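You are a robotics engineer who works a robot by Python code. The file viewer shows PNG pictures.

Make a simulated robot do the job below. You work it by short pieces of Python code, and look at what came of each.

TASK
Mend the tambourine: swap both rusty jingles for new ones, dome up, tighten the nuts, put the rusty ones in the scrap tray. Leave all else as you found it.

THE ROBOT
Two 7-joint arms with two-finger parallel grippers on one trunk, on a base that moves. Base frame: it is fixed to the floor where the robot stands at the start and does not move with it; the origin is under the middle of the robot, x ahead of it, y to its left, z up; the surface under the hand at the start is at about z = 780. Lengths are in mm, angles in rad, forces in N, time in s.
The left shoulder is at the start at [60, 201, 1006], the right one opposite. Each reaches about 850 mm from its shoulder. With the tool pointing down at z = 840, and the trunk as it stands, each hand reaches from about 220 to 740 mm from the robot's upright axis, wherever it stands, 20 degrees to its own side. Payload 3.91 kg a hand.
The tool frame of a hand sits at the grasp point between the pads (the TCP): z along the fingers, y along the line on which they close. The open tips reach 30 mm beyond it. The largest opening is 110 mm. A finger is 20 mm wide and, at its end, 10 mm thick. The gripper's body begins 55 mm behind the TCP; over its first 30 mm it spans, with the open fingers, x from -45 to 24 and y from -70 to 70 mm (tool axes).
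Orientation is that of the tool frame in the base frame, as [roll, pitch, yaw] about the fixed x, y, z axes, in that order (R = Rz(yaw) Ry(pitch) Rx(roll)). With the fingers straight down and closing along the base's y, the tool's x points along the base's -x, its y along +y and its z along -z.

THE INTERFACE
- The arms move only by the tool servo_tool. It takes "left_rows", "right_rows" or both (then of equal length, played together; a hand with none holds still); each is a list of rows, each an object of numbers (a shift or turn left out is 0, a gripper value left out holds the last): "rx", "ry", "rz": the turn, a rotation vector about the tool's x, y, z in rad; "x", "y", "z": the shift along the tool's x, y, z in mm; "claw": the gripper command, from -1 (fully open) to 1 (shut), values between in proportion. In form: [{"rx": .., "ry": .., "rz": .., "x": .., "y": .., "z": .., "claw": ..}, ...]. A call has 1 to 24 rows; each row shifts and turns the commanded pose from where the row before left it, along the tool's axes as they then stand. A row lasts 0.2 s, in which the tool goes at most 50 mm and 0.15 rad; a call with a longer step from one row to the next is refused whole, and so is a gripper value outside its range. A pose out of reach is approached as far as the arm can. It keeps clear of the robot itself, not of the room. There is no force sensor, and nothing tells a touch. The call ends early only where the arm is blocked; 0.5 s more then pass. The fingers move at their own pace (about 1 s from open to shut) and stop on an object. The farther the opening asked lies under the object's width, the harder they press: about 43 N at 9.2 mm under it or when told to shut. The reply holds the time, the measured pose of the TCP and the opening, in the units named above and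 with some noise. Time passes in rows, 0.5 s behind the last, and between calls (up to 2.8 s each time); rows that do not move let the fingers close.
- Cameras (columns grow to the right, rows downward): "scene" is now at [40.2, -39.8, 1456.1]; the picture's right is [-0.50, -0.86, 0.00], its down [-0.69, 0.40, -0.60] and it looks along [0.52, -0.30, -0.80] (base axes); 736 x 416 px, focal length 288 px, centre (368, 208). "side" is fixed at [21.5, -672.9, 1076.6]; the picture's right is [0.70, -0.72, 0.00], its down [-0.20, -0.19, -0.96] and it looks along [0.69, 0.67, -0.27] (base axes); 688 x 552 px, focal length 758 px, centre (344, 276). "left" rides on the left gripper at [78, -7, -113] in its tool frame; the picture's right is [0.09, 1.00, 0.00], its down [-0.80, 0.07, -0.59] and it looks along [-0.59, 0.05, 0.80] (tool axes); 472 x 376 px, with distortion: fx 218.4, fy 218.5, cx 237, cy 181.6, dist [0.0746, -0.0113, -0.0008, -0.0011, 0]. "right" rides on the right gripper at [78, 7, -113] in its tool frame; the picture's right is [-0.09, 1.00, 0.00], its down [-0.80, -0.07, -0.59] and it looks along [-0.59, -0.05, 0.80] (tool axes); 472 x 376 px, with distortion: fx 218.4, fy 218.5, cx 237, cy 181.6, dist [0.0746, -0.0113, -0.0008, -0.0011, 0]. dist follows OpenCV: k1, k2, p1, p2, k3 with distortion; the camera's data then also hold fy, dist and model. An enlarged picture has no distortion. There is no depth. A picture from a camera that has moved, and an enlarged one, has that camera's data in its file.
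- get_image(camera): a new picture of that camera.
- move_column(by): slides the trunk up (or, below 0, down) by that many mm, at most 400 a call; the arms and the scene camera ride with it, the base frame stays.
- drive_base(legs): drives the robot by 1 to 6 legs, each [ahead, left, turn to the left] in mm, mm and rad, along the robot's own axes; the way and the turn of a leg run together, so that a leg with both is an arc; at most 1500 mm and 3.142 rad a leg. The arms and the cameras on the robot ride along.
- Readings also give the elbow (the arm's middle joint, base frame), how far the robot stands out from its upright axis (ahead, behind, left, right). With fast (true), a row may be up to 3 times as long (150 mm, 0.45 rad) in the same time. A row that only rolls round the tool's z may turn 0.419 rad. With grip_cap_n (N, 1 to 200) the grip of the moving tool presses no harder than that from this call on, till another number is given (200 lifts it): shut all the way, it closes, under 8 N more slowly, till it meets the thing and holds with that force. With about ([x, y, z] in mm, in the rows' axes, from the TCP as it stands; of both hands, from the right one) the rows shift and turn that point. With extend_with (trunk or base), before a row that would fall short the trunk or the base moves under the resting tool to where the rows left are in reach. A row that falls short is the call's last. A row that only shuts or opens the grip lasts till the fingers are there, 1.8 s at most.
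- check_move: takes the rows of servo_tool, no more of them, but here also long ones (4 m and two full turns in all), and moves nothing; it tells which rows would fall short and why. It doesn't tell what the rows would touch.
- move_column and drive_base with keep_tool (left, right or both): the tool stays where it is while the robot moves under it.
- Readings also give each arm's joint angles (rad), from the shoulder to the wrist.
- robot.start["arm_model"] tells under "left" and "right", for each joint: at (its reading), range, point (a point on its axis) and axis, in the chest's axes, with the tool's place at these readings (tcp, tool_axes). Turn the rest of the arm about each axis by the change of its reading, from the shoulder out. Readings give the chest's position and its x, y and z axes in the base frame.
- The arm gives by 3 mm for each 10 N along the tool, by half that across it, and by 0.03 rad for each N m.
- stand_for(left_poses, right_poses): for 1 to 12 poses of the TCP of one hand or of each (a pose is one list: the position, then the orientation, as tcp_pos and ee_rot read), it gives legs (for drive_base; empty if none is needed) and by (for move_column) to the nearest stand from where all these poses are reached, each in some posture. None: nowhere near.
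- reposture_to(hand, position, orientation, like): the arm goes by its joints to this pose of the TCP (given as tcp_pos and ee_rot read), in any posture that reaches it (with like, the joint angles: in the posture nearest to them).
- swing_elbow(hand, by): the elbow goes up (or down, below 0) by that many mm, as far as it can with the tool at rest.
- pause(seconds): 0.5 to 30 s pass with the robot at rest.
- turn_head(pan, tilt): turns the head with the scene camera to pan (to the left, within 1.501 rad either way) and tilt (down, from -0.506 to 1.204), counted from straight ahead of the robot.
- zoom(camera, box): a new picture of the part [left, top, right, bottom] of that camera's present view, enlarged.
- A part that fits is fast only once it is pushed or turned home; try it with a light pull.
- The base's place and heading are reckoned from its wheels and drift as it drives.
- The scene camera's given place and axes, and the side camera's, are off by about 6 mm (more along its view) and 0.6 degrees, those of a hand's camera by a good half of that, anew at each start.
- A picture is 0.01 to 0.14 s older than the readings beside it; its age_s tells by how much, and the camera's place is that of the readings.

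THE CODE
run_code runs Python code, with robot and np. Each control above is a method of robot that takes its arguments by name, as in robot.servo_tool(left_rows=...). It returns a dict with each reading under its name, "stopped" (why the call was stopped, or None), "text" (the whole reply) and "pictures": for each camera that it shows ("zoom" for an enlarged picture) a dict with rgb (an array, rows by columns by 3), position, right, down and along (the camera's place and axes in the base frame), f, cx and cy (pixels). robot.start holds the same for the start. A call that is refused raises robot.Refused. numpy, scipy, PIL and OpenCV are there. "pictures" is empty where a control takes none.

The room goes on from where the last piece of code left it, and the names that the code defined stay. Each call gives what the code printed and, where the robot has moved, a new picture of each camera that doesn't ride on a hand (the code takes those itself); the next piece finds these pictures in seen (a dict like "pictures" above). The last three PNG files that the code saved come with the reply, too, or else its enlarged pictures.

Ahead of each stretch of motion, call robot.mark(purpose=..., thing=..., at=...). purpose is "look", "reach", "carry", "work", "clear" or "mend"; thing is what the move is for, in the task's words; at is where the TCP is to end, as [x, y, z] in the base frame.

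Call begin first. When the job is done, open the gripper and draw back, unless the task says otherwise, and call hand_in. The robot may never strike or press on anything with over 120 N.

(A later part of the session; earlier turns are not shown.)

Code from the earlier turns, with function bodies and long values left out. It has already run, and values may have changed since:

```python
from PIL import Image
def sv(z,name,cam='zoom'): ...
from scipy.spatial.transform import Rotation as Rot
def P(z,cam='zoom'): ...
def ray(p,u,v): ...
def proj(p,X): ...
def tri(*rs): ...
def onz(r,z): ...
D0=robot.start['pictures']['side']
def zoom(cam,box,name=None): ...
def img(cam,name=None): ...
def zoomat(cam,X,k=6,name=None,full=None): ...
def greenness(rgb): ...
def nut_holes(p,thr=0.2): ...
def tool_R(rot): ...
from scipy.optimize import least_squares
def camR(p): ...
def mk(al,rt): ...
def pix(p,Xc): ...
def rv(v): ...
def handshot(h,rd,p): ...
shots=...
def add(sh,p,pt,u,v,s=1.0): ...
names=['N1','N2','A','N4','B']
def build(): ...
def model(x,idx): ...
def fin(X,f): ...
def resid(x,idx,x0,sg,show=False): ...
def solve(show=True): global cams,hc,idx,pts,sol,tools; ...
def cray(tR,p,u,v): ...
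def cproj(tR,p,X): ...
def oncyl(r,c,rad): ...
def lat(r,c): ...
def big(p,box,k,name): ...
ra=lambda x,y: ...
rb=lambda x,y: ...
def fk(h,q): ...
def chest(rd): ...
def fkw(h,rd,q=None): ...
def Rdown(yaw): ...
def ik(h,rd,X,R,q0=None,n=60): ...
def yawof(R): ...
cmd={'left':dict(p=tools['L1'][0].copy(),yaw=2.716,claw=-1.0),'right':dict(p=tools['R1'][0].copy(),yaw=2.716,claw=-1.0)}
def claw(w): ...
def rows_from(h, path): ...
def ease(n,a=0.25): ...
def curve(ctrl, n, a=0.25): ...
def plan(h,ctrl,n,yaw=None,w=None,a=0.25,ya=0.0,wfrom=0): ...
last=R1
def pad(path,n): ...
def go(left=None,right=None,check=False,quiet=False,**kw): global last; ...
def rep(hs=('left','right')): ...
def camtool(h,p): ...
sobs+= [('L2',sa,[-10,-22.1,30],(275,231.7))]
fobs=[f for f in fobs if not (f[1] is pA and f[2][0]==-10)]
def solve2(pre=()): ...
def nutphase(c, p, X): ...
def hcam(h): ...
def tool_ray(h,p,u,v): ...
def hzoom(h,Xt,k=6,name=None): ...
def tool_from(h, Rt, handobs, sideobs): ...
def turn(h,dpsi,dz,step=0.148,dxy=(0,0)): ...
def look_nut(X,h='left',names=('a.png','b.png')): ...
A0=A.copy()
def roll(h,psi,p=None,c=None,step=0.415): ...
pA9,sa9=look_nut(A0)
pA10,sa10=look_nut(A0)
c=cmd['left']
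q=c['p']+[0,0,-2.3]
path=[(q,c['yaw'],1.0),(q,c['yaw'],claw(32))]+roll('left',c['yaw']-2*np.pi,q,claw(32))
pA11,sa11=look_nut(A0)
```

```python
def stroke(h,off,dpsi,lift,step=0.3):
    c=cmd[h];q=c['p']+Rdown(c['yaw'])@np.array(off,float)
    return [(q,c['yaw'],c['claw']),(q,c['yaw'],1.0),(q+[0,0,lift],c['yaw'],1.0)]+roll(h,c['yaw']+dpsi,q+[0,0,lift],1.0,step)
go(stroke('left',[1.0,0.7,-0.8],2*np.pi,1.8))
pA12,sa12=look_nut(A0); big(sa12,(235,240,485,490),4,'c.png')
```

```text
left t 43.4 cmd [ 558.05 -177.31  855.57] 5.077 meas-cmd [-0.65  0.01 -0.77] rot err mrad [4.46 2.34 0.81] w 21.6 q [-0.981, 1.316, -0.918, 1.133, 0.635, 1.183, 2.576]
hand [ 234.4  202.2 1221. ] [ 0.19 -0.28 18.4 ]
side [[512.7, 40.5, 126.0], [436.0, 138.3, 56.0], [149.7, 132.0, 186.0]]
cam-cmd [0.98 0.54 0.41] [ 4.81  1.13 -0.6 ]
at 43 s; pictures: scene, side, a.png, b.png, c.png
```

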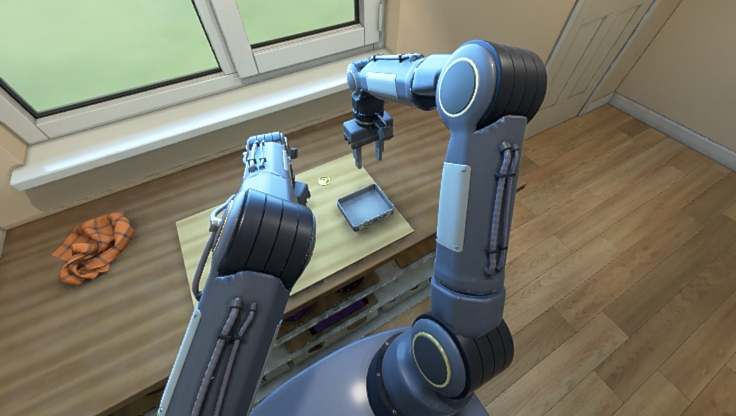

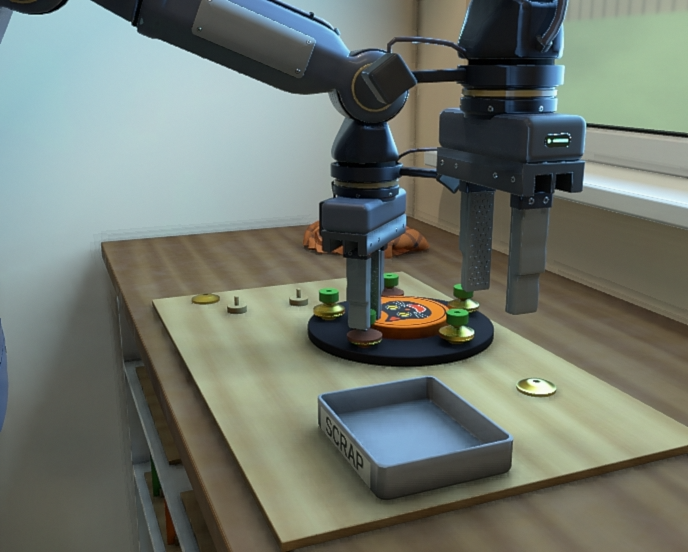

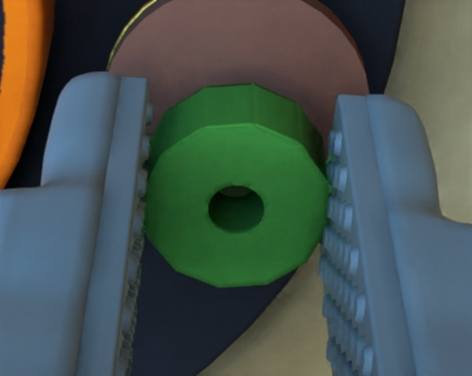

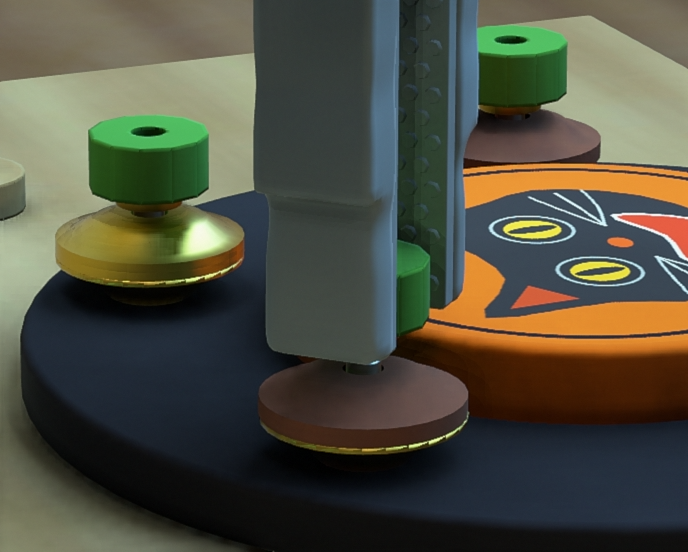

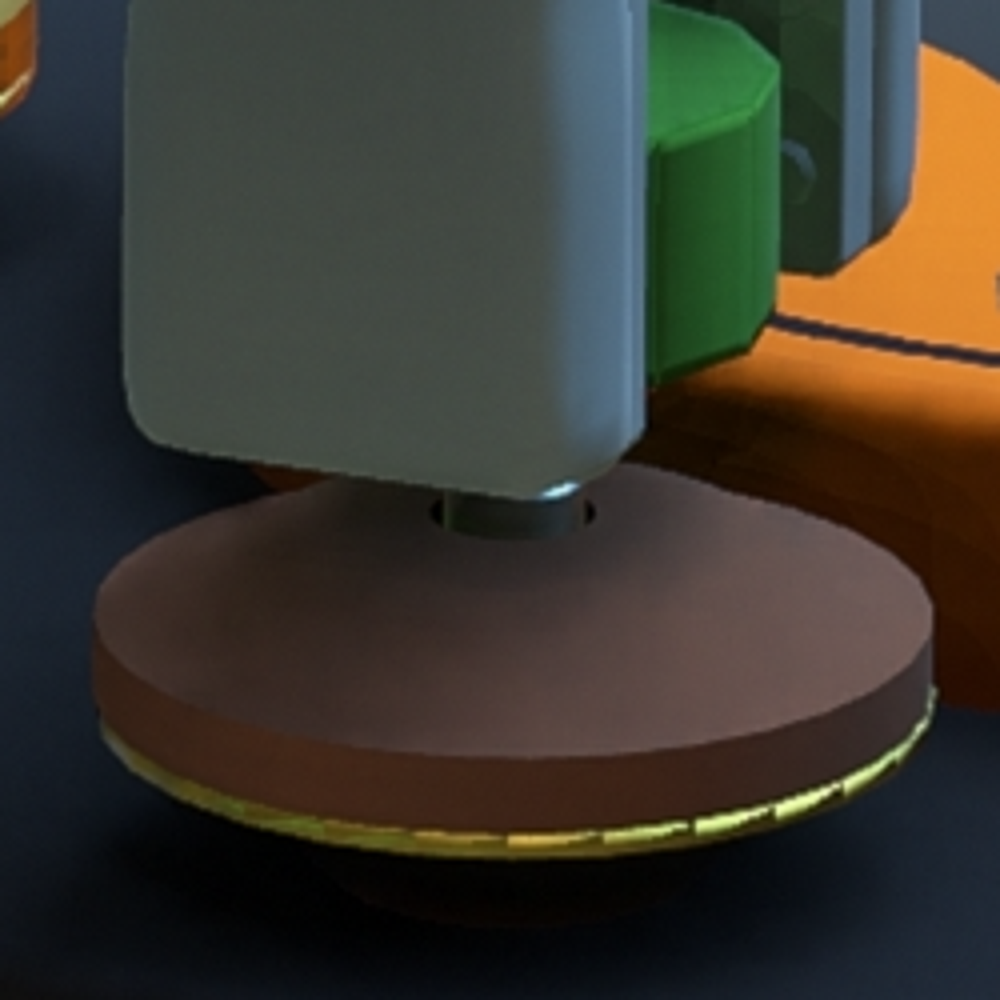

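```python
c=cmd['left']
robot.mark(purpose='carry',thing='nut of the near rusty jingle',at=[float(c['p'][0]),float(c['p'][1]),float(c['p'][2]+22)])
freeA=dict(cmd['left'])
go(plan('left',[c['p']+[0,0,22]],5,a=0.4))
pA13,sa13=look_nut(A0); big(sa13,(235,140,485,490),3,'c.png')
```

```text
left t 44.8 cmd [ 558.05 -177.31  877.57] 5.077 meas-cmd [-1.15  0.81 -1.87] rot err mrad [ 4.11  3.27 -2.19] w 21.6 q [-0.993, 1.285, -0.93, 1.121, 0.618, 1.223, 2.587]
hand [232.4 199.9 906. ] [ 0.49 -0.55 18.4 ]
side [[512.7, 40.4, 134.0], [149.9, 132.0, 187.0]]
cam-cmd [-0.11  0.99 -1.69] [ 4.84  1.06 -2.01]
at 45 s; pictures: scene, side, a.png, b.png, c.png
```

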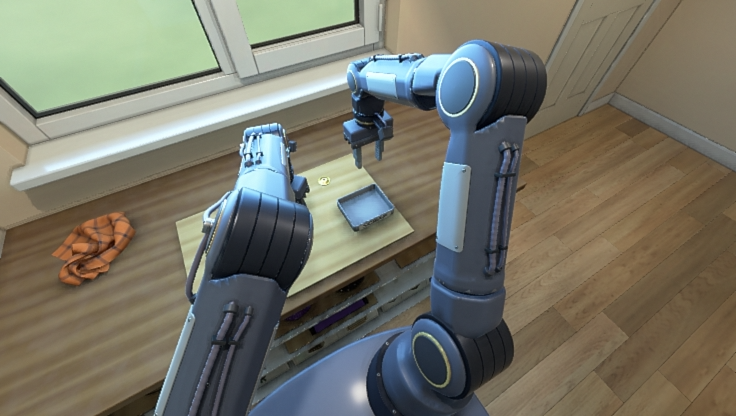

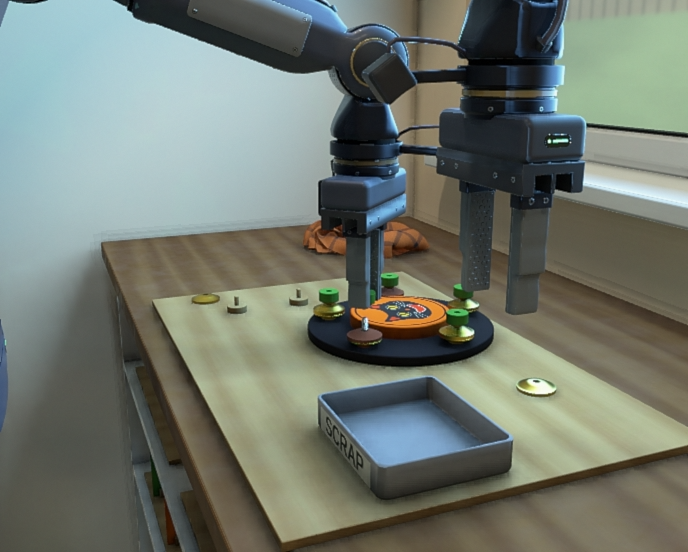

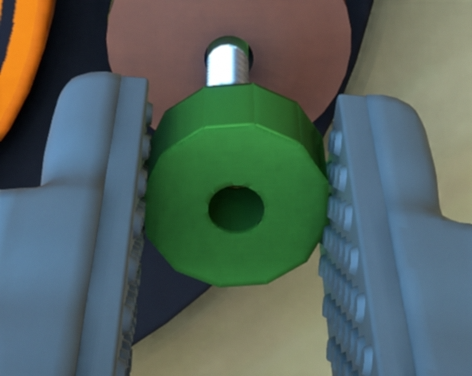

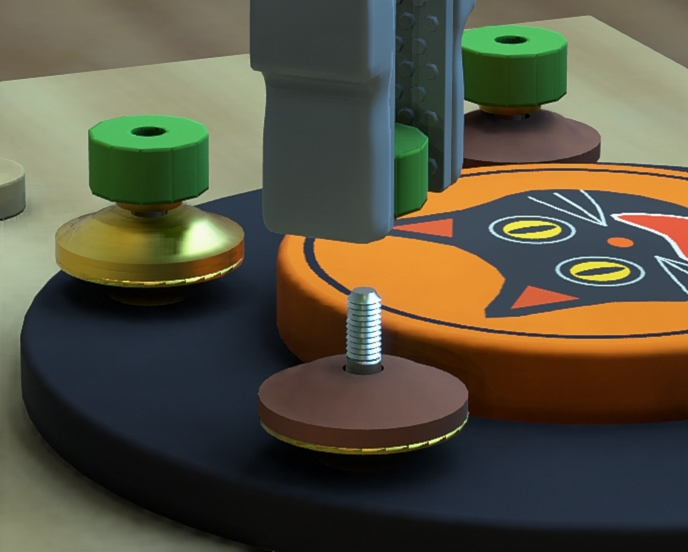

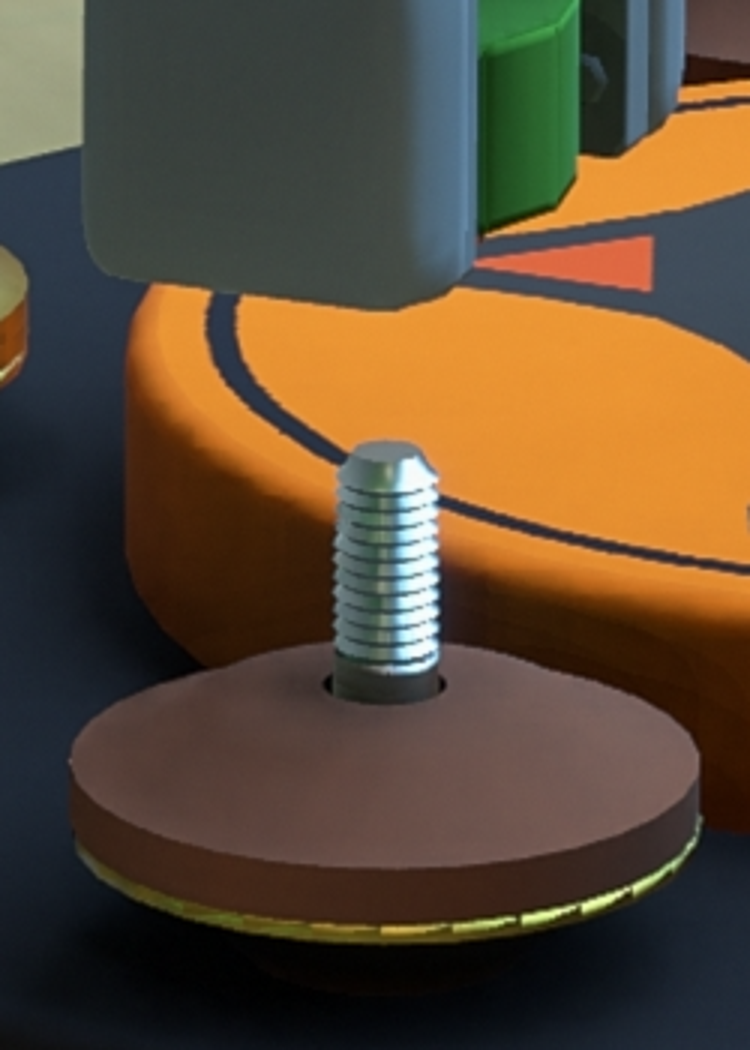

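```python
PENT=sol.x[idx['pent']].copy(); ZN=PENT[2]
def pent(c,k,z=None):
    i=names.index(k); return np.array([c[0]+PENT[3]*np.cos(c[2]-i*2*np.pi/5),c[1]+PENT[3]*np.sin(c[2]-i*2*np.pi/5),ZN if z is None else z])
TP=np.array([PENT[0],PENT[1],PENT[4]]);TP0=TP.copy()
def fit_tamb(extra=(),use=('N1','N2','N4','B','A'),verbose=True):
    global TP
    ob=list(extra);full=img('side')
    for k in use:
        p=zoomat('side',pent(TP,k),full=full);e=cproj(cams['D'],p,pent(TP,k))
        hs=[h for h in nut_holes(p) if h[2]>100 and np.hypot(h[0]-e[0],h[1]-e[1])<30]
        if hs: ob.append((p,k,ZN,hs[0][0],hs[0][1]))
    f=lambda c:np.concatenate([cproj(cams['D'],p,pent(c,k,z))-[u,v] for p,k,z,u,v in ob]+[(c-TP)*[.02,.02,2]])
    s=least_squares(f,TP);TP=s.x
    if verbose: print('tamb shift',TP[:2]-TP0[:2],'deg',np.degrees(TP[2]-TP0[2]).round(2),[o[1] for o in ob],s.fun[:-3])
    return TP
fit_tamb(extra=[(sa13,'A',815.7,363.3,368.7)],use=('N1','N2','N4','B'))
Ap=pent(TP,'A');print(Ap)
o,d=cray(cams['D'],sa13,363.7,290.3);s=((Ap-o)[:2]@d[:2])/(d[:2]@d[:2]);print('post top',o+s*d)
print(last['left_elbow'],last['right_elbow'])
for y in (3.35,3.55,3.8): print(y,ik('right',last,[Ap[0],Ap[1],838],Rdown(y)))
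```

```text
tamb shift [-0.69  0.74] deg 1.67 ['A', 'N2', 'N4', 'B'] [ 0.85 -0.8  -0.76  0.82 -0.15  0.25  0.05  0.14]
[ 558.05 -175.17  831.56]
post top [ 557.97 -175.08  829.7 ]
[321.2, 2.2, 1187.5] [205.5, -262.0, 1271.8]
3.35 (array([-0.23,  0.88,  0.05,  1.48, -0.47,  0.93, -0.06]), np.float64(6.254088199306563e-16))
3.55 (array([-0.2 ,  0.88,  0.08,  1.48, -0.51,  0.94, -0.24]), np.float64(2.1946380937526945e-16))
3.8 (array([-0.17,  0.88,  0.13,  1.48, -0.55,  0.96, -0.46]), np.float64(6.492419242843391e-16))
at 45 s; pictures: 143_zoom.png, 144_zoom.png, 145_zoom.png
```

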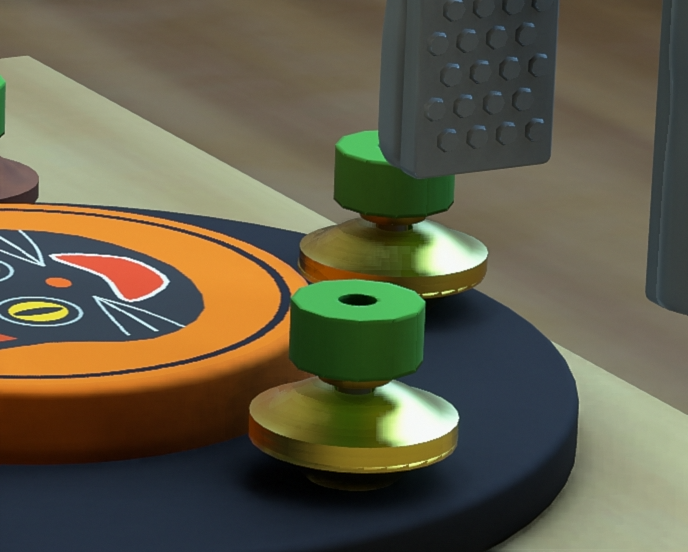

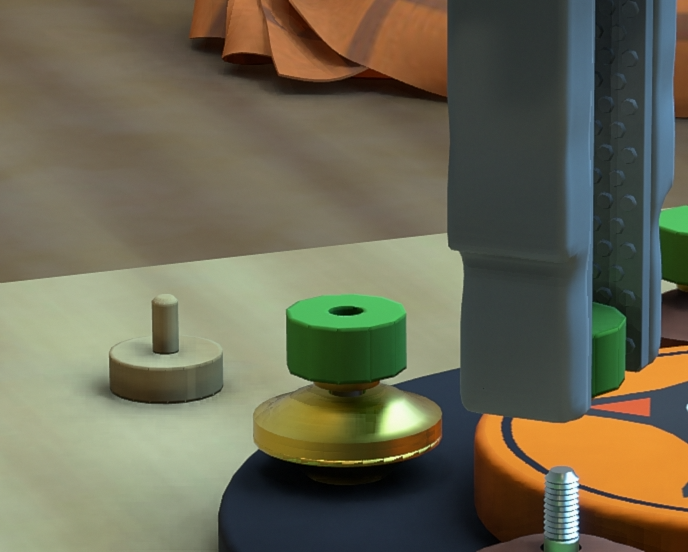

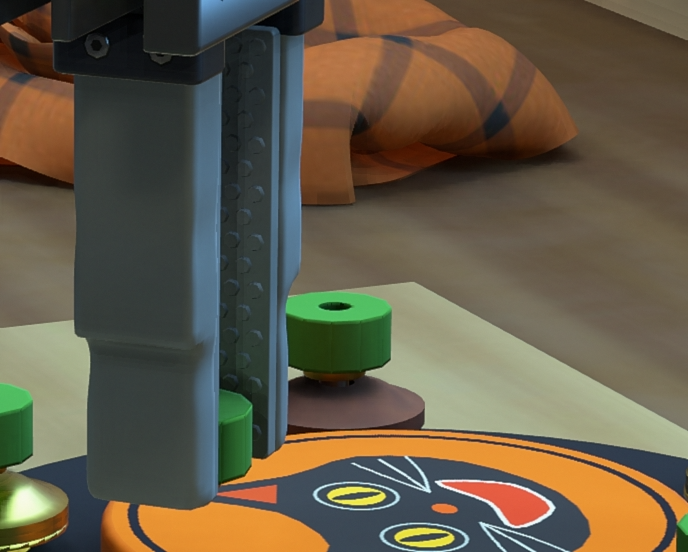

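```python
psiR=3.65
pl=plan('left',[[560,-165,915],[625,95,915]],9,yaw=4.2)
pr=plan('right',[[Ap[0]-5,Ap[1]-12,940],[Ap[0],Ap[1],920],[Ap[0]-1.5,Ap[1]+0.5,856]],10,yaw=psiR,w=48)
pr=[(cmd['right']['p'].copy(),cmd['right']['yaw'],cmd['right']['claw'])]*2+pr
print(np.round([np.linalg.norm(a[0]-b[0]) for a,b in zip(pad(pl,12),pr)]))
print(np.round([np.linalg.norm([r.get(k,0) for k in 'xyz']) for r in rows_from('left',pl)]),np.round([np.linalg.norm([r.get(k,0) for k in 'xyz']) for r in rows_from('right',pr)]))
go(pl,pr,check=True)
robot.mark(purpose='reach',thing='near rusty jingle',at=[float(Ap[0]),float(Ap[1]),838.5])
go(pl,pr)
fr=img('right','r.png')
pR=hzoom('right',[0,0,36],4,'a.png'); sR=zoomat('side',A0+[0,0,-5],6,'b.png')
t3,Rt3=camtool('right',pR); print(t3-cmd['right']['p'],Rot.from_matrix(Rt3@Rdown(cmd['right']['yaw']).T).as_rotvec()*1000)
```

```text
[247. 272. 300. 315. 319. 323. 328. 323. 303. 283. 283. 284.]
[12. 30. 40. 40. 40. 40. 40. 31. 13.] [ 0.  0. 10. 24. 36. 36. 36. 36. 36. 35. 24. 10.]
check: every row is in reach
left t 48.5 cmd [625.  95. 915.] 4.2 meas-cmd [ 2.6 -0.9 -1.6] rot err mrad [-4.27  0.57  2.19] w 21.6 q [-0.752, 0.71, -0.918, 1.702, 0.243, 0.962, 1.319]
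right t 48.5 cmd [ 556.55 -174.67  856.  ] 3.65 meas-cmd [-0.45  0.47  1.2 ] rot err mrad [-0.46  2.04 -0.82] w 48.1 q [-0.204, 0.838, 0.106, 1.484, -0.506, 0.988, -0.337]
[-0.27  0.67  0.55] [-0.12  2.04  0.88]
at 48 s; pictures: scene, side, r.png, a.png, b.png
```

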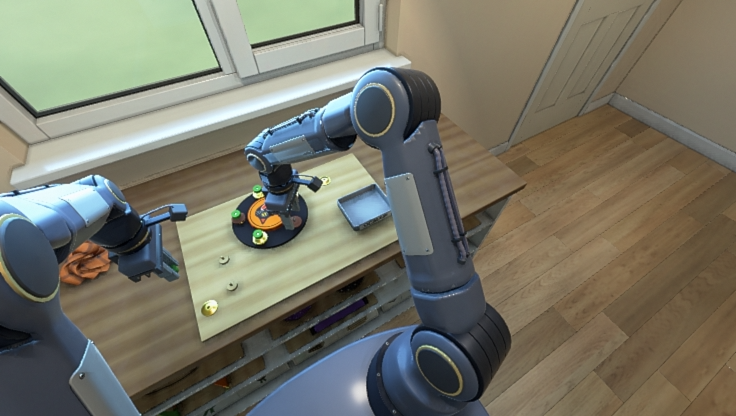

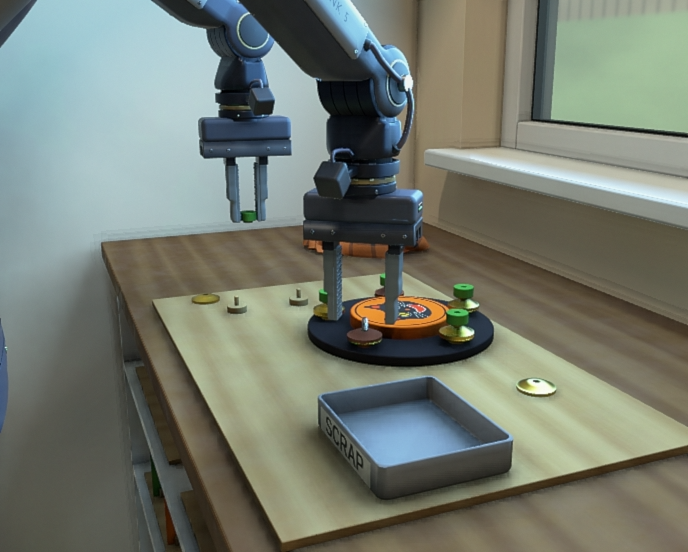

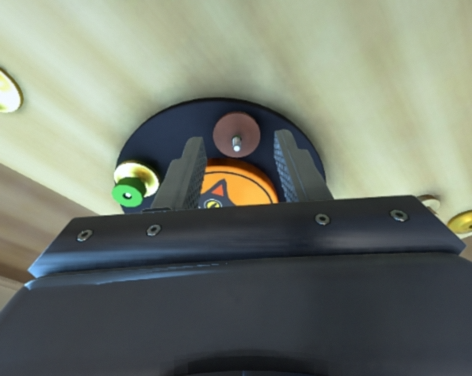

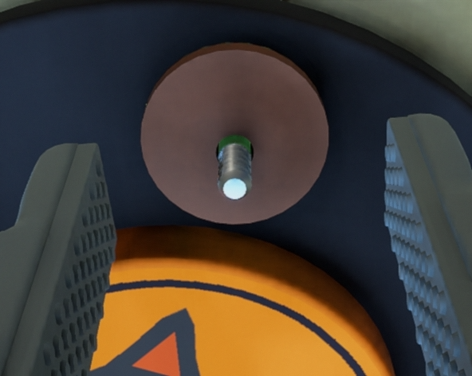

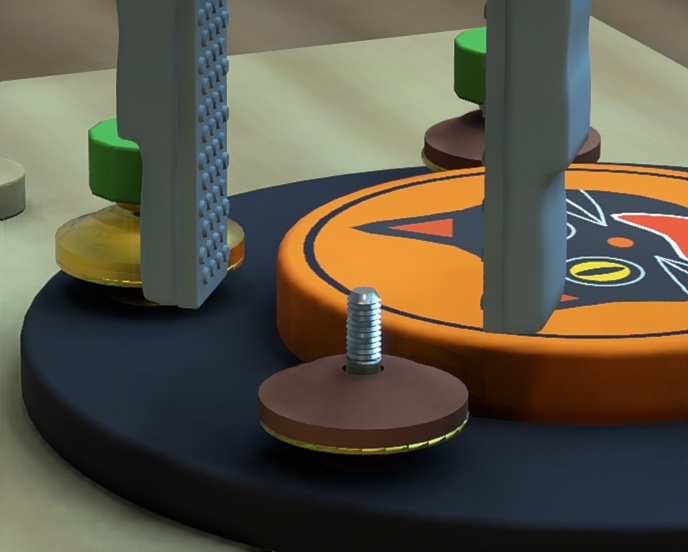

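```python
pR6=hzoom('right',[0,0,40],5.2); big(pR6,(0,0,472,376),2,'a.png')
big(sR,(130,240,580,400),2,'b.png')
pN2=zoomat('right',pent(TP,'N2'),6,full=fr); print(nut_holes(pN2))
pJ=zoomat('right',pts['JR'],6,'c.png',full=fr)
```

```text
[(np.float64(221.05791638108295), np.float64(162.3101439342015), 1459)]
at 48 s; pictures: a.png, b.png, c.png
```

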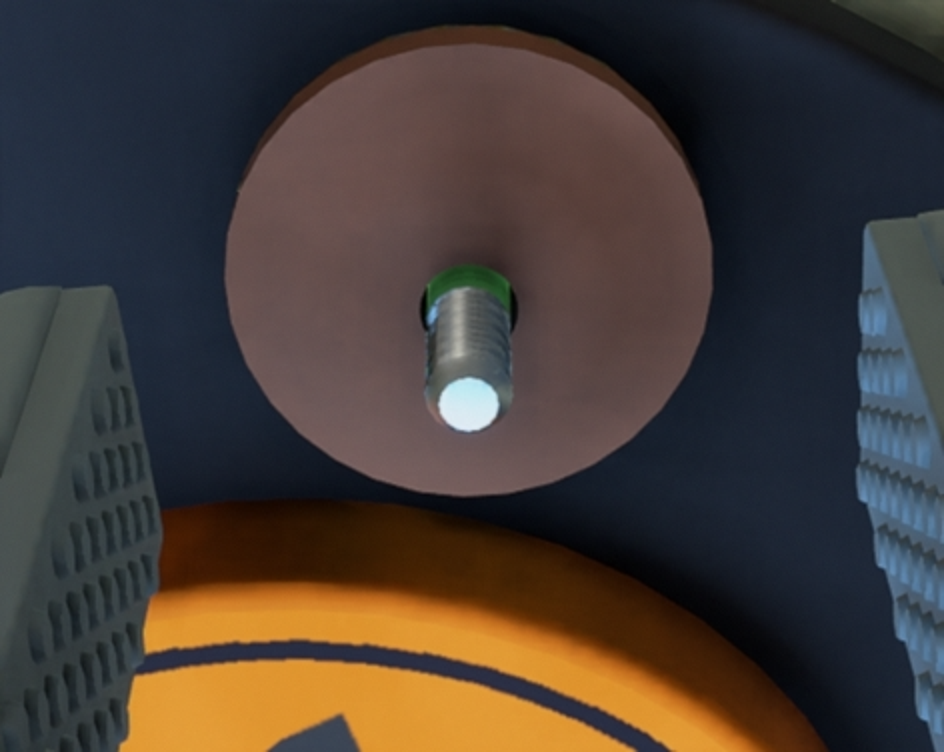

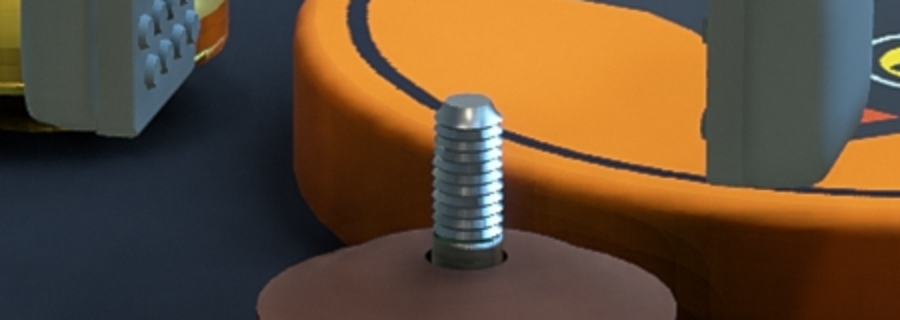

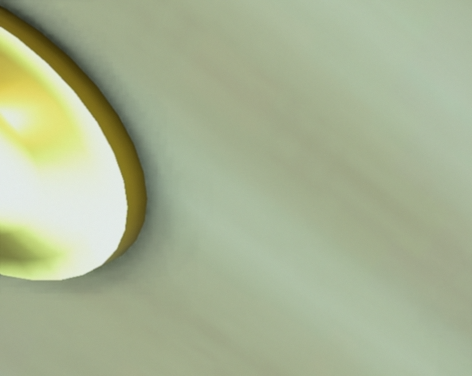

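```python
TSETS={'1':TP.copy()}
_build,_model=build,model
def build():
    idx,x0,sg=_build();x0=list(x0);sg=list(sg)
    def reg(n,v,s): idx[n]=slice(len(x0),len(x0)+len(v)); x0.extend(v); sg.extend(s)
    reg('zp',[829.7],[5])
    for k,v in TSETS.items(): reg('T'+k,list(v),[10,10,.1])
    return idx,np.array(x0),np.array(sg)
def model(x,idx):
    pts,cams,tools,hc=_model(x,idx);c0=x[idx['pent']]
    for s in TSETS:
        c=x[idx['T'+s]]
        for i,k in enumerate(names):
            xy=c[:2]+c0[3]*np.array([np.cos(c[2]-i*2*np.pi/5),np.sin(c[2]-i*2*np.pi/5)])
            pts[k+'_'+s]=np.r_[xy,c0[2]];pts['p'+k+'_'+s]=np.r_[xy,x[idx['zp']]]
    return pts,cams,tools,hc
shots['R2']=('right',0)+handshot('right',last,fr)
add('R2',pR6,'pA_1',234.6,202.2,0.5);add('R2',pN2,'N2_1',221.1,162.3,0.7)
add('D',sR,'pA_1',364,290.5,0.5);add('D',sa13,'N4_1',149.9,132,0.7);add('D',sa13,'B_1',512.7,40.4,0.7)
full=img('side')
for k in('N2','N1'):
    p=zoomat('side',pent(TP,k),full=full);e=cproj(cams['D'],p,pent(TP,k))
    for h in nut_holes(p):
        if h[2]>100 and np.hypot(h[0]-e[0],h[1]-e[1])<30: add('D',p,k+'_1',h[0],h[1],0.7);print(k,h)
w=48.05/2
fobs+=[('right',pR6,[10,-w,30],(55.5,142.5)),('right',pR6,[10,w,30],(432.5,111))]
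sobs+=[('R2',sR,[10,w,30],(197,308.5)),('R2',sR,[-10,w,30],(227,273)),('R2',sR,[10,-w,30],(483.5,331.5))]
solve2(('R2','right','side','zp','T1','D p','D N2_','D N1_'))
t,R=tools['R2'];print('tool-cmd',t-cmd['right']['p'],'post in tool',R.T@(pts['pA_1']-t),'world',pts['pA_1']-t,pts['pA_1'])
Image.fromarray(np.zeros((8,8,3),np.uint8)).save('n.png')
```

```text
N2 (np.float64(354.6263940520446), np.float64(303.36617100371745), 269)
N1 (np.float64(352.17763157894734), np.float64(303.89473684210526), 152)
R2 pA_1 [-0.04  0.04]
R2 N2_1 [0.01 0.11]
D pA_1 [0.21 0.02]
D N2_1 [-0.65  0.47]
D N1_1 [0.18 0.11]
right [10, -54.9, 30] [ 0.6  -0.47]
right [-10, -54.9, 30] [ 0.17 -0.11]
right [10, 54.9, 30] [-0.18 -0.36]
right [-10, 54.9, 30] [-0.8  0.3]
right [10, -24.025, 30] [-0.33  0.17]
right [10, 24.025, 30] [ 0.54 -0.52]
side R1 [10, 54.9, 30] [3.51 0.45]
side R1 [-10, 54.9, 30] [-3.27 -1.29]
side R0 [10, 54.9, 30] [-0.92  1.68]
side R0 [-10, 54.9, 30] [ 0.92 -1.68]
side L2 [-10, -22.1, 30] [-0.65 -1.31]
side R2 [10, 24.025, 30] [ 0.53 -0.62]
side R2 [-10, 24.025, 30] [0.56 0.02]
side R2 [10, -24.025, 30] [0.   0.28]
cost 23.648476377735
pent [638.0201, -156.8311, 831.4395, 81.8989, -0.4197] [0.406, 0.398, 0.732, 0.167, 0.001]
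JL [558.8006, 103.3682] [0.511, 0.622]
JR [605.1424, -347.8764] [0.624, 0.664]
zj [795.796] [0.771]
side [-0.6835, -0.082, -4.4692, 0.0068, -0.0012, 0.0047] 
right [-2.0804, 2.0019, 6.5475, -0.0041, 0.0015, 0.0027] 
fin [-0.2832, 0.8113, 0.0698] [0.06, 0.102, 0.637]
R2 [0.6518, 0.4417, 0.5364, -0.0001, -0.0001, 0.0001] 
zp [829.509] 
T1 [637.4035, -156.0651, -0.391] 
tool-cmd [0.29 1.01 1.41] post in tool [-0.08 -1.94 27.9 ] world [  0.96  -1.67 -27.9 ] [ 557.8  -175.32  829.51]
at 48 s; pictures: n.png
```

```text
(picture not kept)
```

```python
PENT=sol.x[idx['pent']].copy(); ZN=PENT[2]; TP=sol.x[idx['T1']].copy(); ZP=829.5; FIN=sol.x[idx['fin']]
def fin_side(h,t,R,p,w):
    return {k:cproj(cams['D'],p,t+R@fin(X,FIN)) for k,X in {'+n':[10,w/2,30],'+f':[-10,w/2,30],'-n':[10,-w/2,30]}.items()}
c=cmd['right'];tg=c['p']+[0.96,-1.67,-19.2]
go(right=plan('right',[tg+[0,0,10],tg],5,w=43,a=0.4))
pR7=hzoom('right',[0,0,22],5.2); big(pR7,(0,0,472,376),2,'a.png')
sR2=zoomat('side',A0+[0,0,-15],6); big(sR2,(150,200,570,450),2,'b.png')
t3,Rt3=camtool('right',pR7); print(t3-cmd['right']['p'],Rot.from_matrix(Rt3@Rdown(cmd['right']['yaw']).T).as_rotvec()*1000)
```

```text
right t 49.9 cmd [ 557.51 -176.34  836.8 ] 3.65 meas-cmd [-0.41 -0.06  1.2 ] rot err mrad [-0.94  2.91 -0.82] w 42.8 q [-0.192, 0.873, 0.096, 1.489, -0.517, 0.946, -0.335]
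[-0.17 -1.13 -0.03] [0.5  4.81 1.7 ]
at 50 s; pictures: scene, side, a.png, b.png
```

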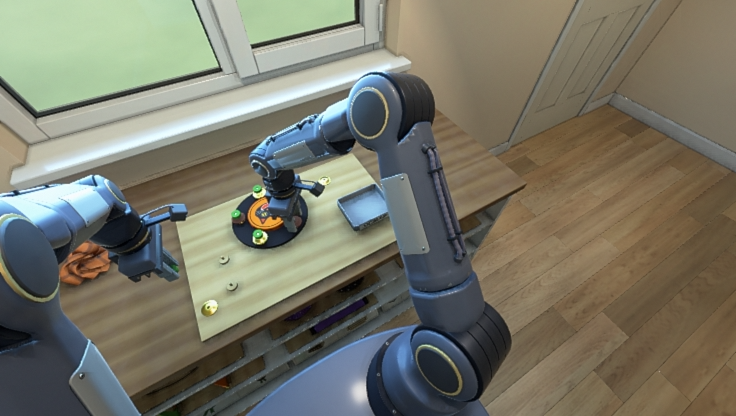

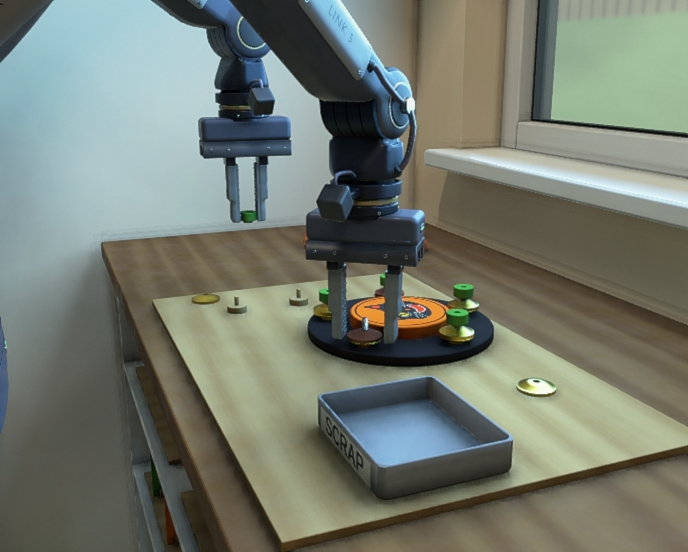

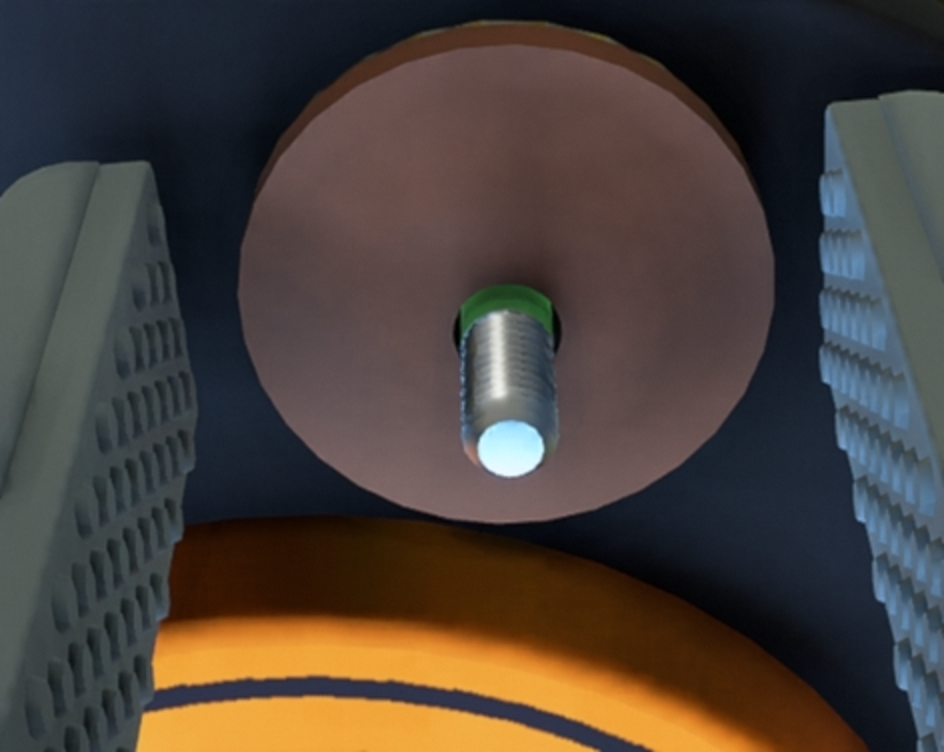

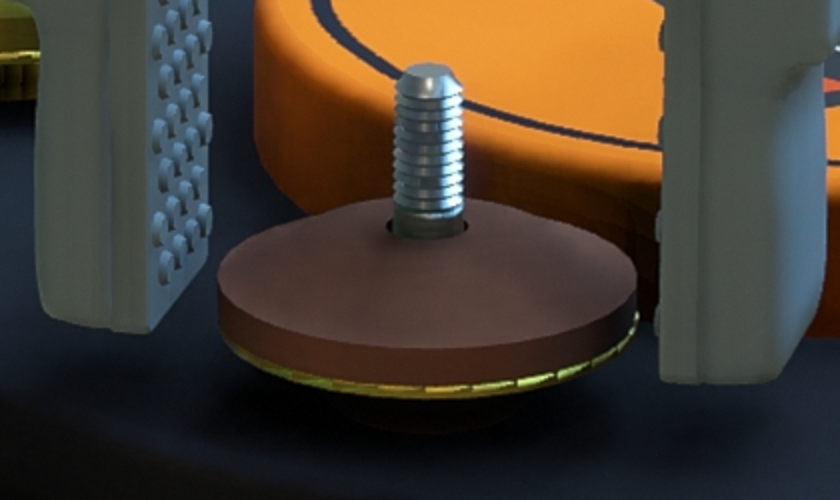

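```python
Rm=handshot('right',last,pR7)[1];w=42.9
PA=pts['pA_1']
t,e=tool_from('right',Rm,[(pR7,PA,255.2,224.2)],[(sR2,fin([10,w/2,30],FIN),150+149/2,200+335/2),(sR2,fin([10,-w/2,30],FIN),150+660/2,200+383/2),(sR2,fin([-10,w/2,30],FIN),150+209/2,200+260/2)])
print(t,e,'tool-cmd',t-cmd['right']['p'],'post in tool',Rm.T@(PA-t),'tip z',t[2]-30, 'axis at rim in tool',Rm.T@(PA-[0,0,21]-t))
ra=lambda x,y:cray(cams['D'],sR2,150+x/2,200+y/2)
print(oncyl(ra(428,348),PA,18),oncyl(ra(428,385),PA,18),oncyl(ra(428,399),PA,18))
```

```text
[ 557.32 -176.08  837.35] [0.06, 0.09, 0.12, 0.09] tool-cmd [-0.19  0.25  0.55] post in tool [-0.82  0.41  7.84] tip z 807.3495821822372 axis at rim in tool [-0.89  0.38 28.84]
[ 544.55 -187.51  811.07] [ 544.56 -187.52  807.77] [ 544.56 -187.52  806.51]
at 50 s; pictures: none, as the robot has not moved
```

```python
c=cmd['right'];q=c['p']+Rdown(c['yaw'])@[-0.85,0.4,-0.8]
go(right=[(q,c['yaw'],c['claw']),(q,c['yaw'],1.0)],grip_cap_n=15)
pR8=hzoom('right',[0,0,22],5.2); big(pR8,(0,0,472,376),2,'a.png')
sR3=zoomat('side',A0+[0,0,-15],6); big(sR3,(150,200,570,450),2,'b.png')
```

```text
right t 52.0 cmd [ 558.06 -175.57  837.6 ] 3.65 meas-cmd [0.74 1.07 1.2 ] rot err mrad [-0.8  -3.88  1.18] w 35.9 q [-0.194, 0.869, 0.096, 1.494, -0.518, 0.937, -0.332]
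at 52 s; pictures: scene, side, a.png, b.png
```

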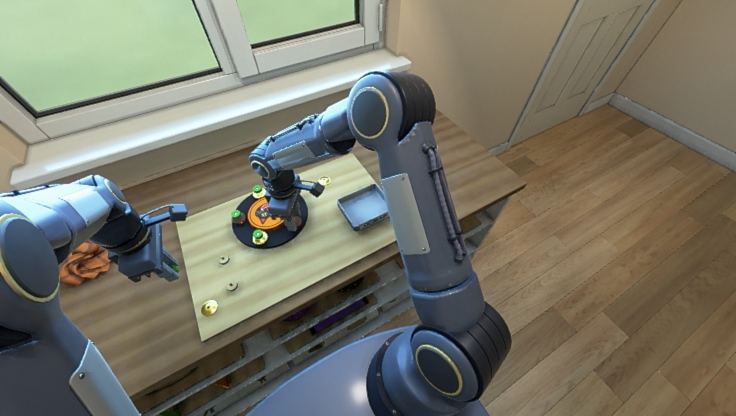

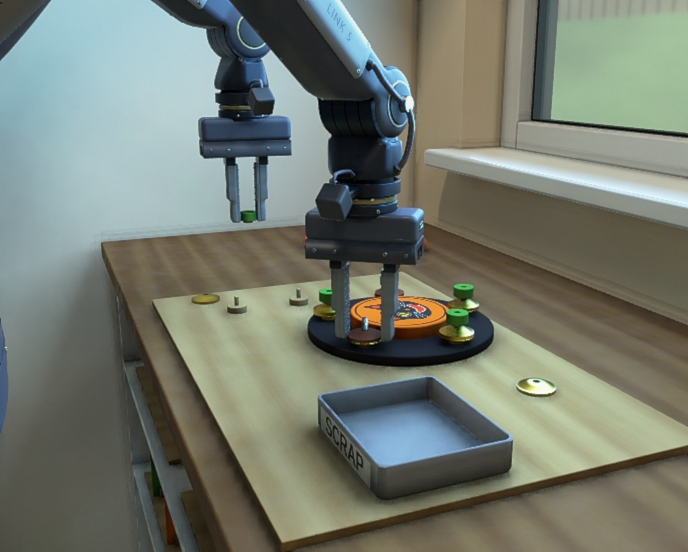

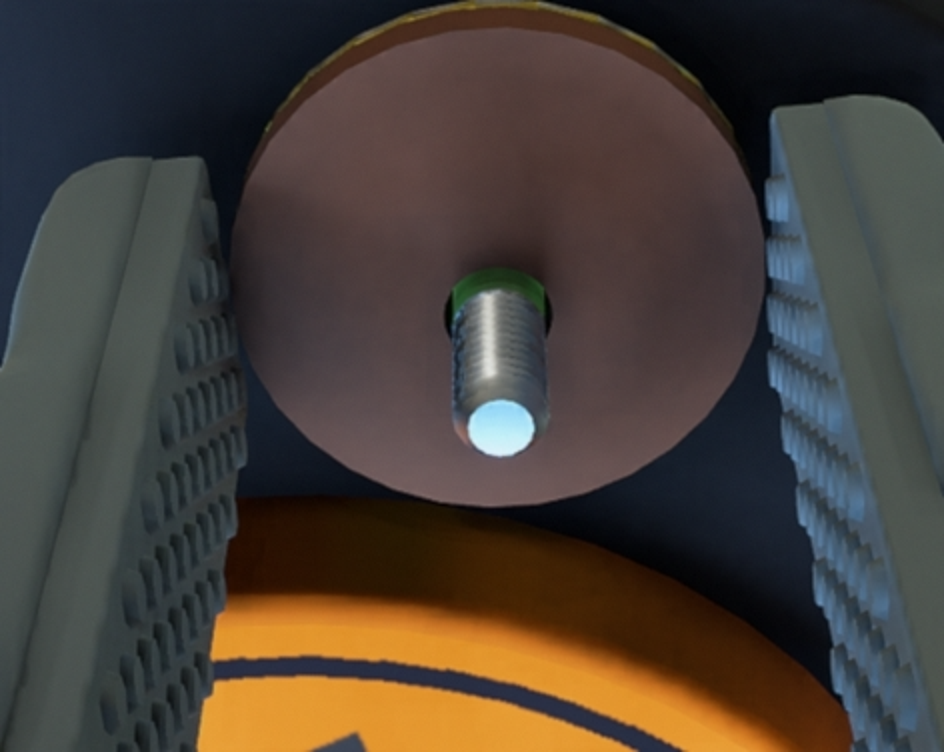

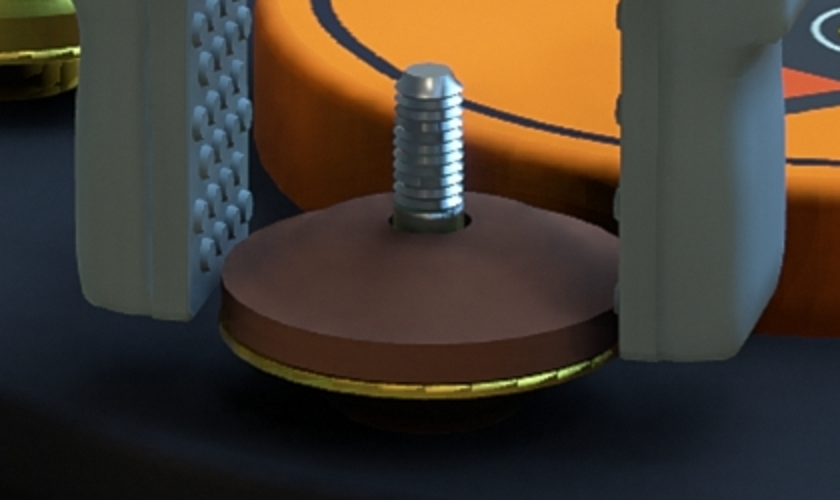

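```python
c=cmd['right'];gripA=dict(c)
robot.mark(purpose='carry',thing='near rusty jingle',at=[440,-330,830])
go(right=plan('right',[c['p']+[0,0,30]],7,a=0.4))
pR9=hzoom('right',[0,0,22],5.2); big(pR9,(0,0,472,376),2,'a.png')
sR4=zoomat('side',A0+[0,0,-5],6,'b.png')
st=zoom('scene',[325,170,447,239],'c.png')
```

```text
right t 53.6 cmd [ 558.06 -175.57  867.6 ] 3.65 meas-cmd [ 1.04  0.07 -0.7 ] rot err mrad [-0.8  -3.88  1.18] w 35.9 q [-0.208, 0.82, 0.11, 1.475, -0.497, 1.005, -0.344]
at 54 s; pictures: scene, side, a.png, b.png, c.png
```

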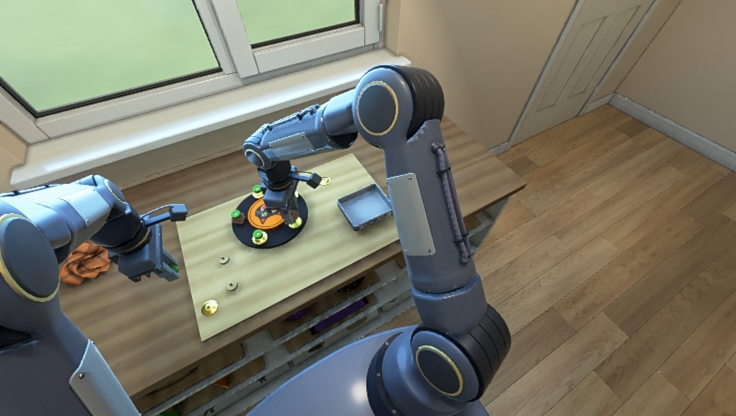

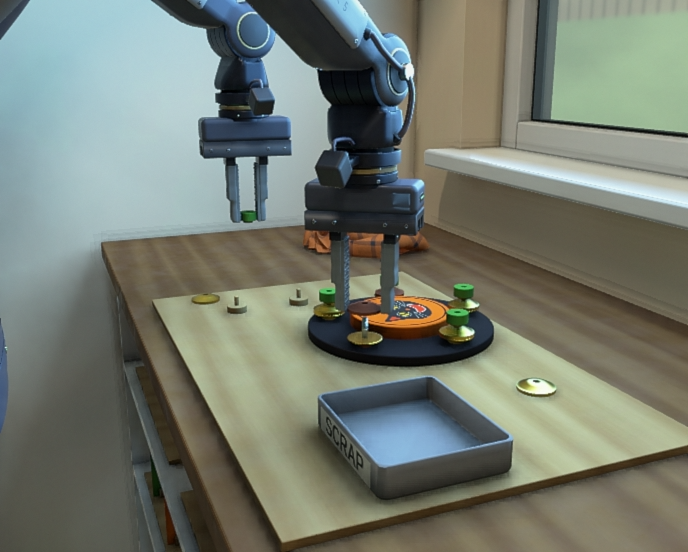

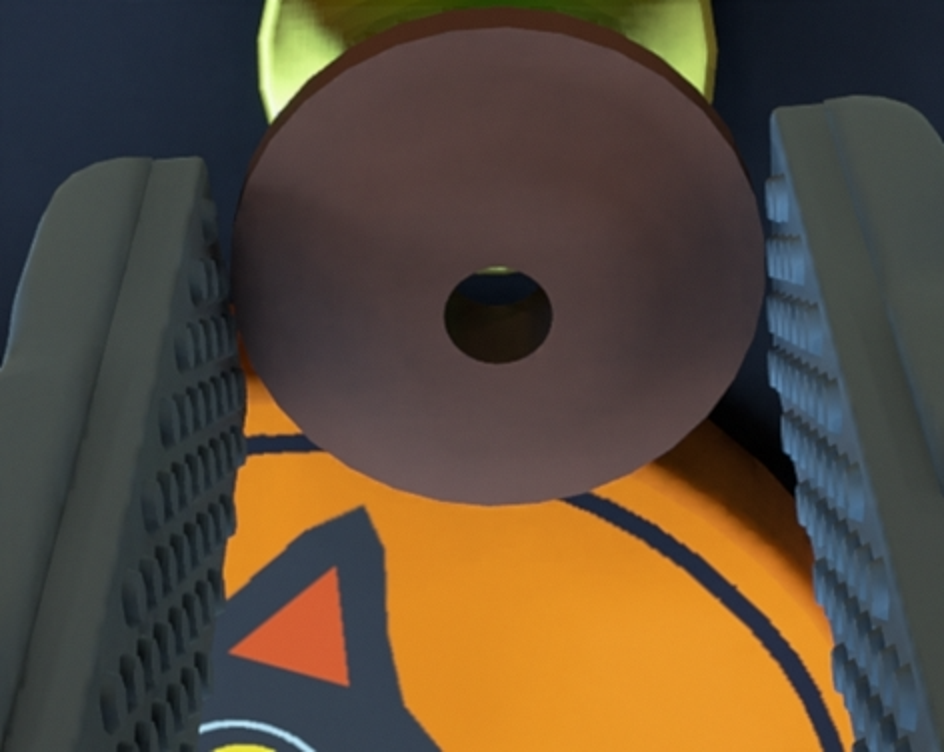

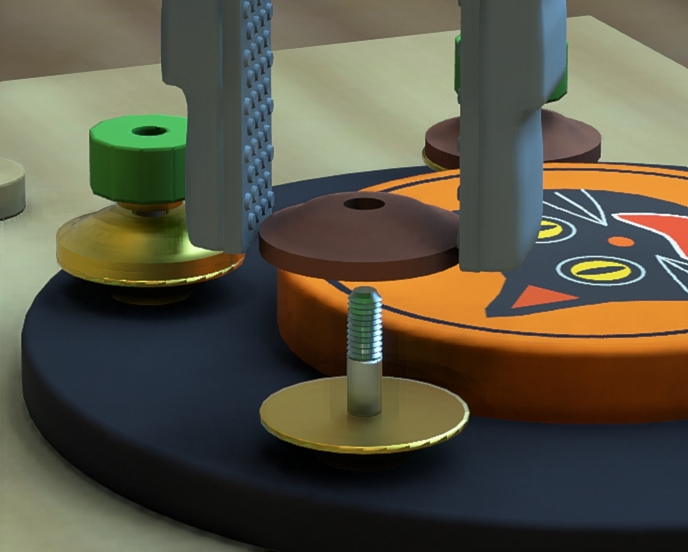

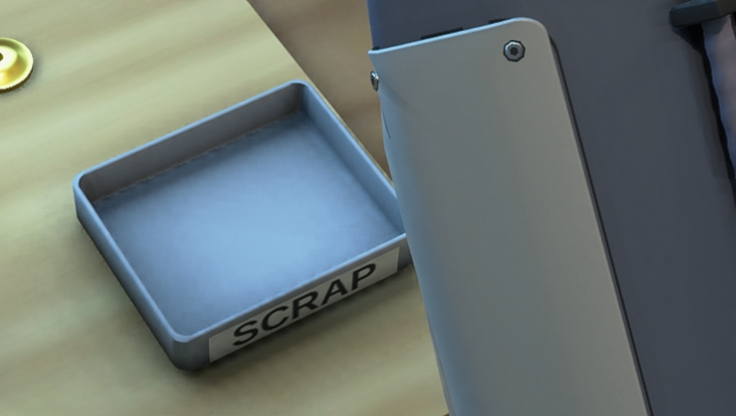

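```python
def scam(p):
    R=camR(p);e=sol.x[idx['scene']];return p['position']+R@e[:3],R@rv(e[3:])
sd=zoom('side',[305,350,525,526],'a.png')
C1=scam(st)
print(onz(cray(C1,st,70,178),814),onz(cray(C1,st,303,76),814),onz(cray(C1,st,178,346),814))
print('floor corners',onz(cray(C1,st,298,113),790),onz(cray(C1,st,92,203),790))
D=cams['D']
print(tri(cray(C1,st,298,113),cray(D,D0,500,456)))
print('held hole',tri(cray(D,sR4,364,204),(lambda tR,o_d:(tR[0]+tR[1]@o_d[0],tR[1]@o_d[1]))(handshot('right',last,pR9),tool_ray('right',pR9,249,157.5))),handshot('right',last,pR9)[0])
```

```text
[ 513.62 -298.75  814.  ] [ 461.67 -416.08  814.  ] [ 414.79 -253.56  814.  ]
floor corners [ 461.42 -412.16  790.  ] [ 509.1  -306.68  790.  ]
(array([ 456.43, -404.82,  800.02]), [0.14, 0.14])
held hole (array([ 558.12, -175.32,  844.96]), [0.3, 0.3]) [ 558.8  -175.19  866.87]
at 54 s; pictures: a.png
```

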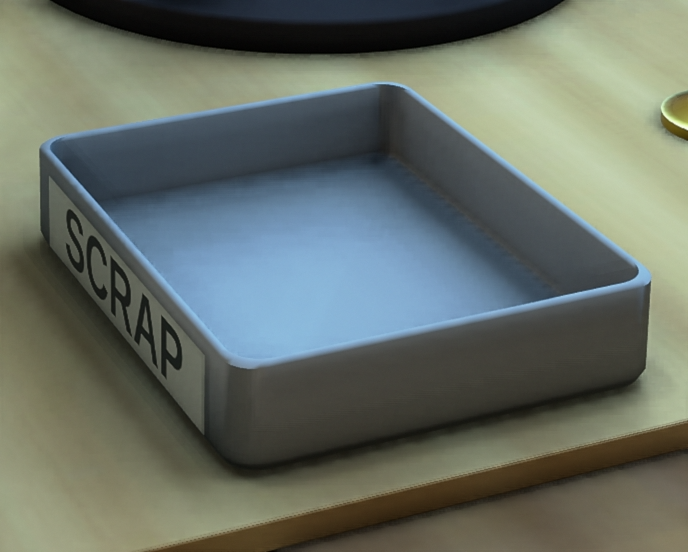

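```python
nv=np.array([0.912,-0.41,0]);tv=np.array([0.41,0.912,0]);TC=np.array([438.,-335,0])
d1=TC-22*tv+[0,0,824.5]
robot.mark(purpose='carry',thing='near rusty jingle to the scrap tray',at=[float(x) for x in d1])
path=plan('right',[[530,-215,885],[d1[0],d1[1],895],[d1[0],d1[1],870],d1],12,a=0.3)
print(np.round([p[0] for p in path]))
go(right=path)
a=zoom('side',[305,330,525,506],'a.png')
b=hzoom('right',[0,0,22],2,'b.png')
```

```text
[[ 555. -180.  869.]
 [ 547. -191.  873.]
 [ 535. -208.  876.]
 [ 518. -232.  880.]
 [ 501. -255.  882.]
 [ 484. -279.  882.]
 [ 467. -303.  881.]
 [ 450. -326.  876.]
 [ 435. -347.  863.]
 [ 430. -354.  844.]
 [ 429. -355.  830.]
 [ 429. -355.  824.]]
right t 56.5 cmd [ 428.98 -355.06  824.5 ] 3.65 meas-cmd [ 1.02 -0.54  0.8 ] rot err mrad [-2.85  1.85  0.19] w 35.9 q [0.227, 0.639, 0.037, 1.684, -0.517, 0.815, -0.775]
at 56 s; pictures: scene, side, a.png, b.png
```

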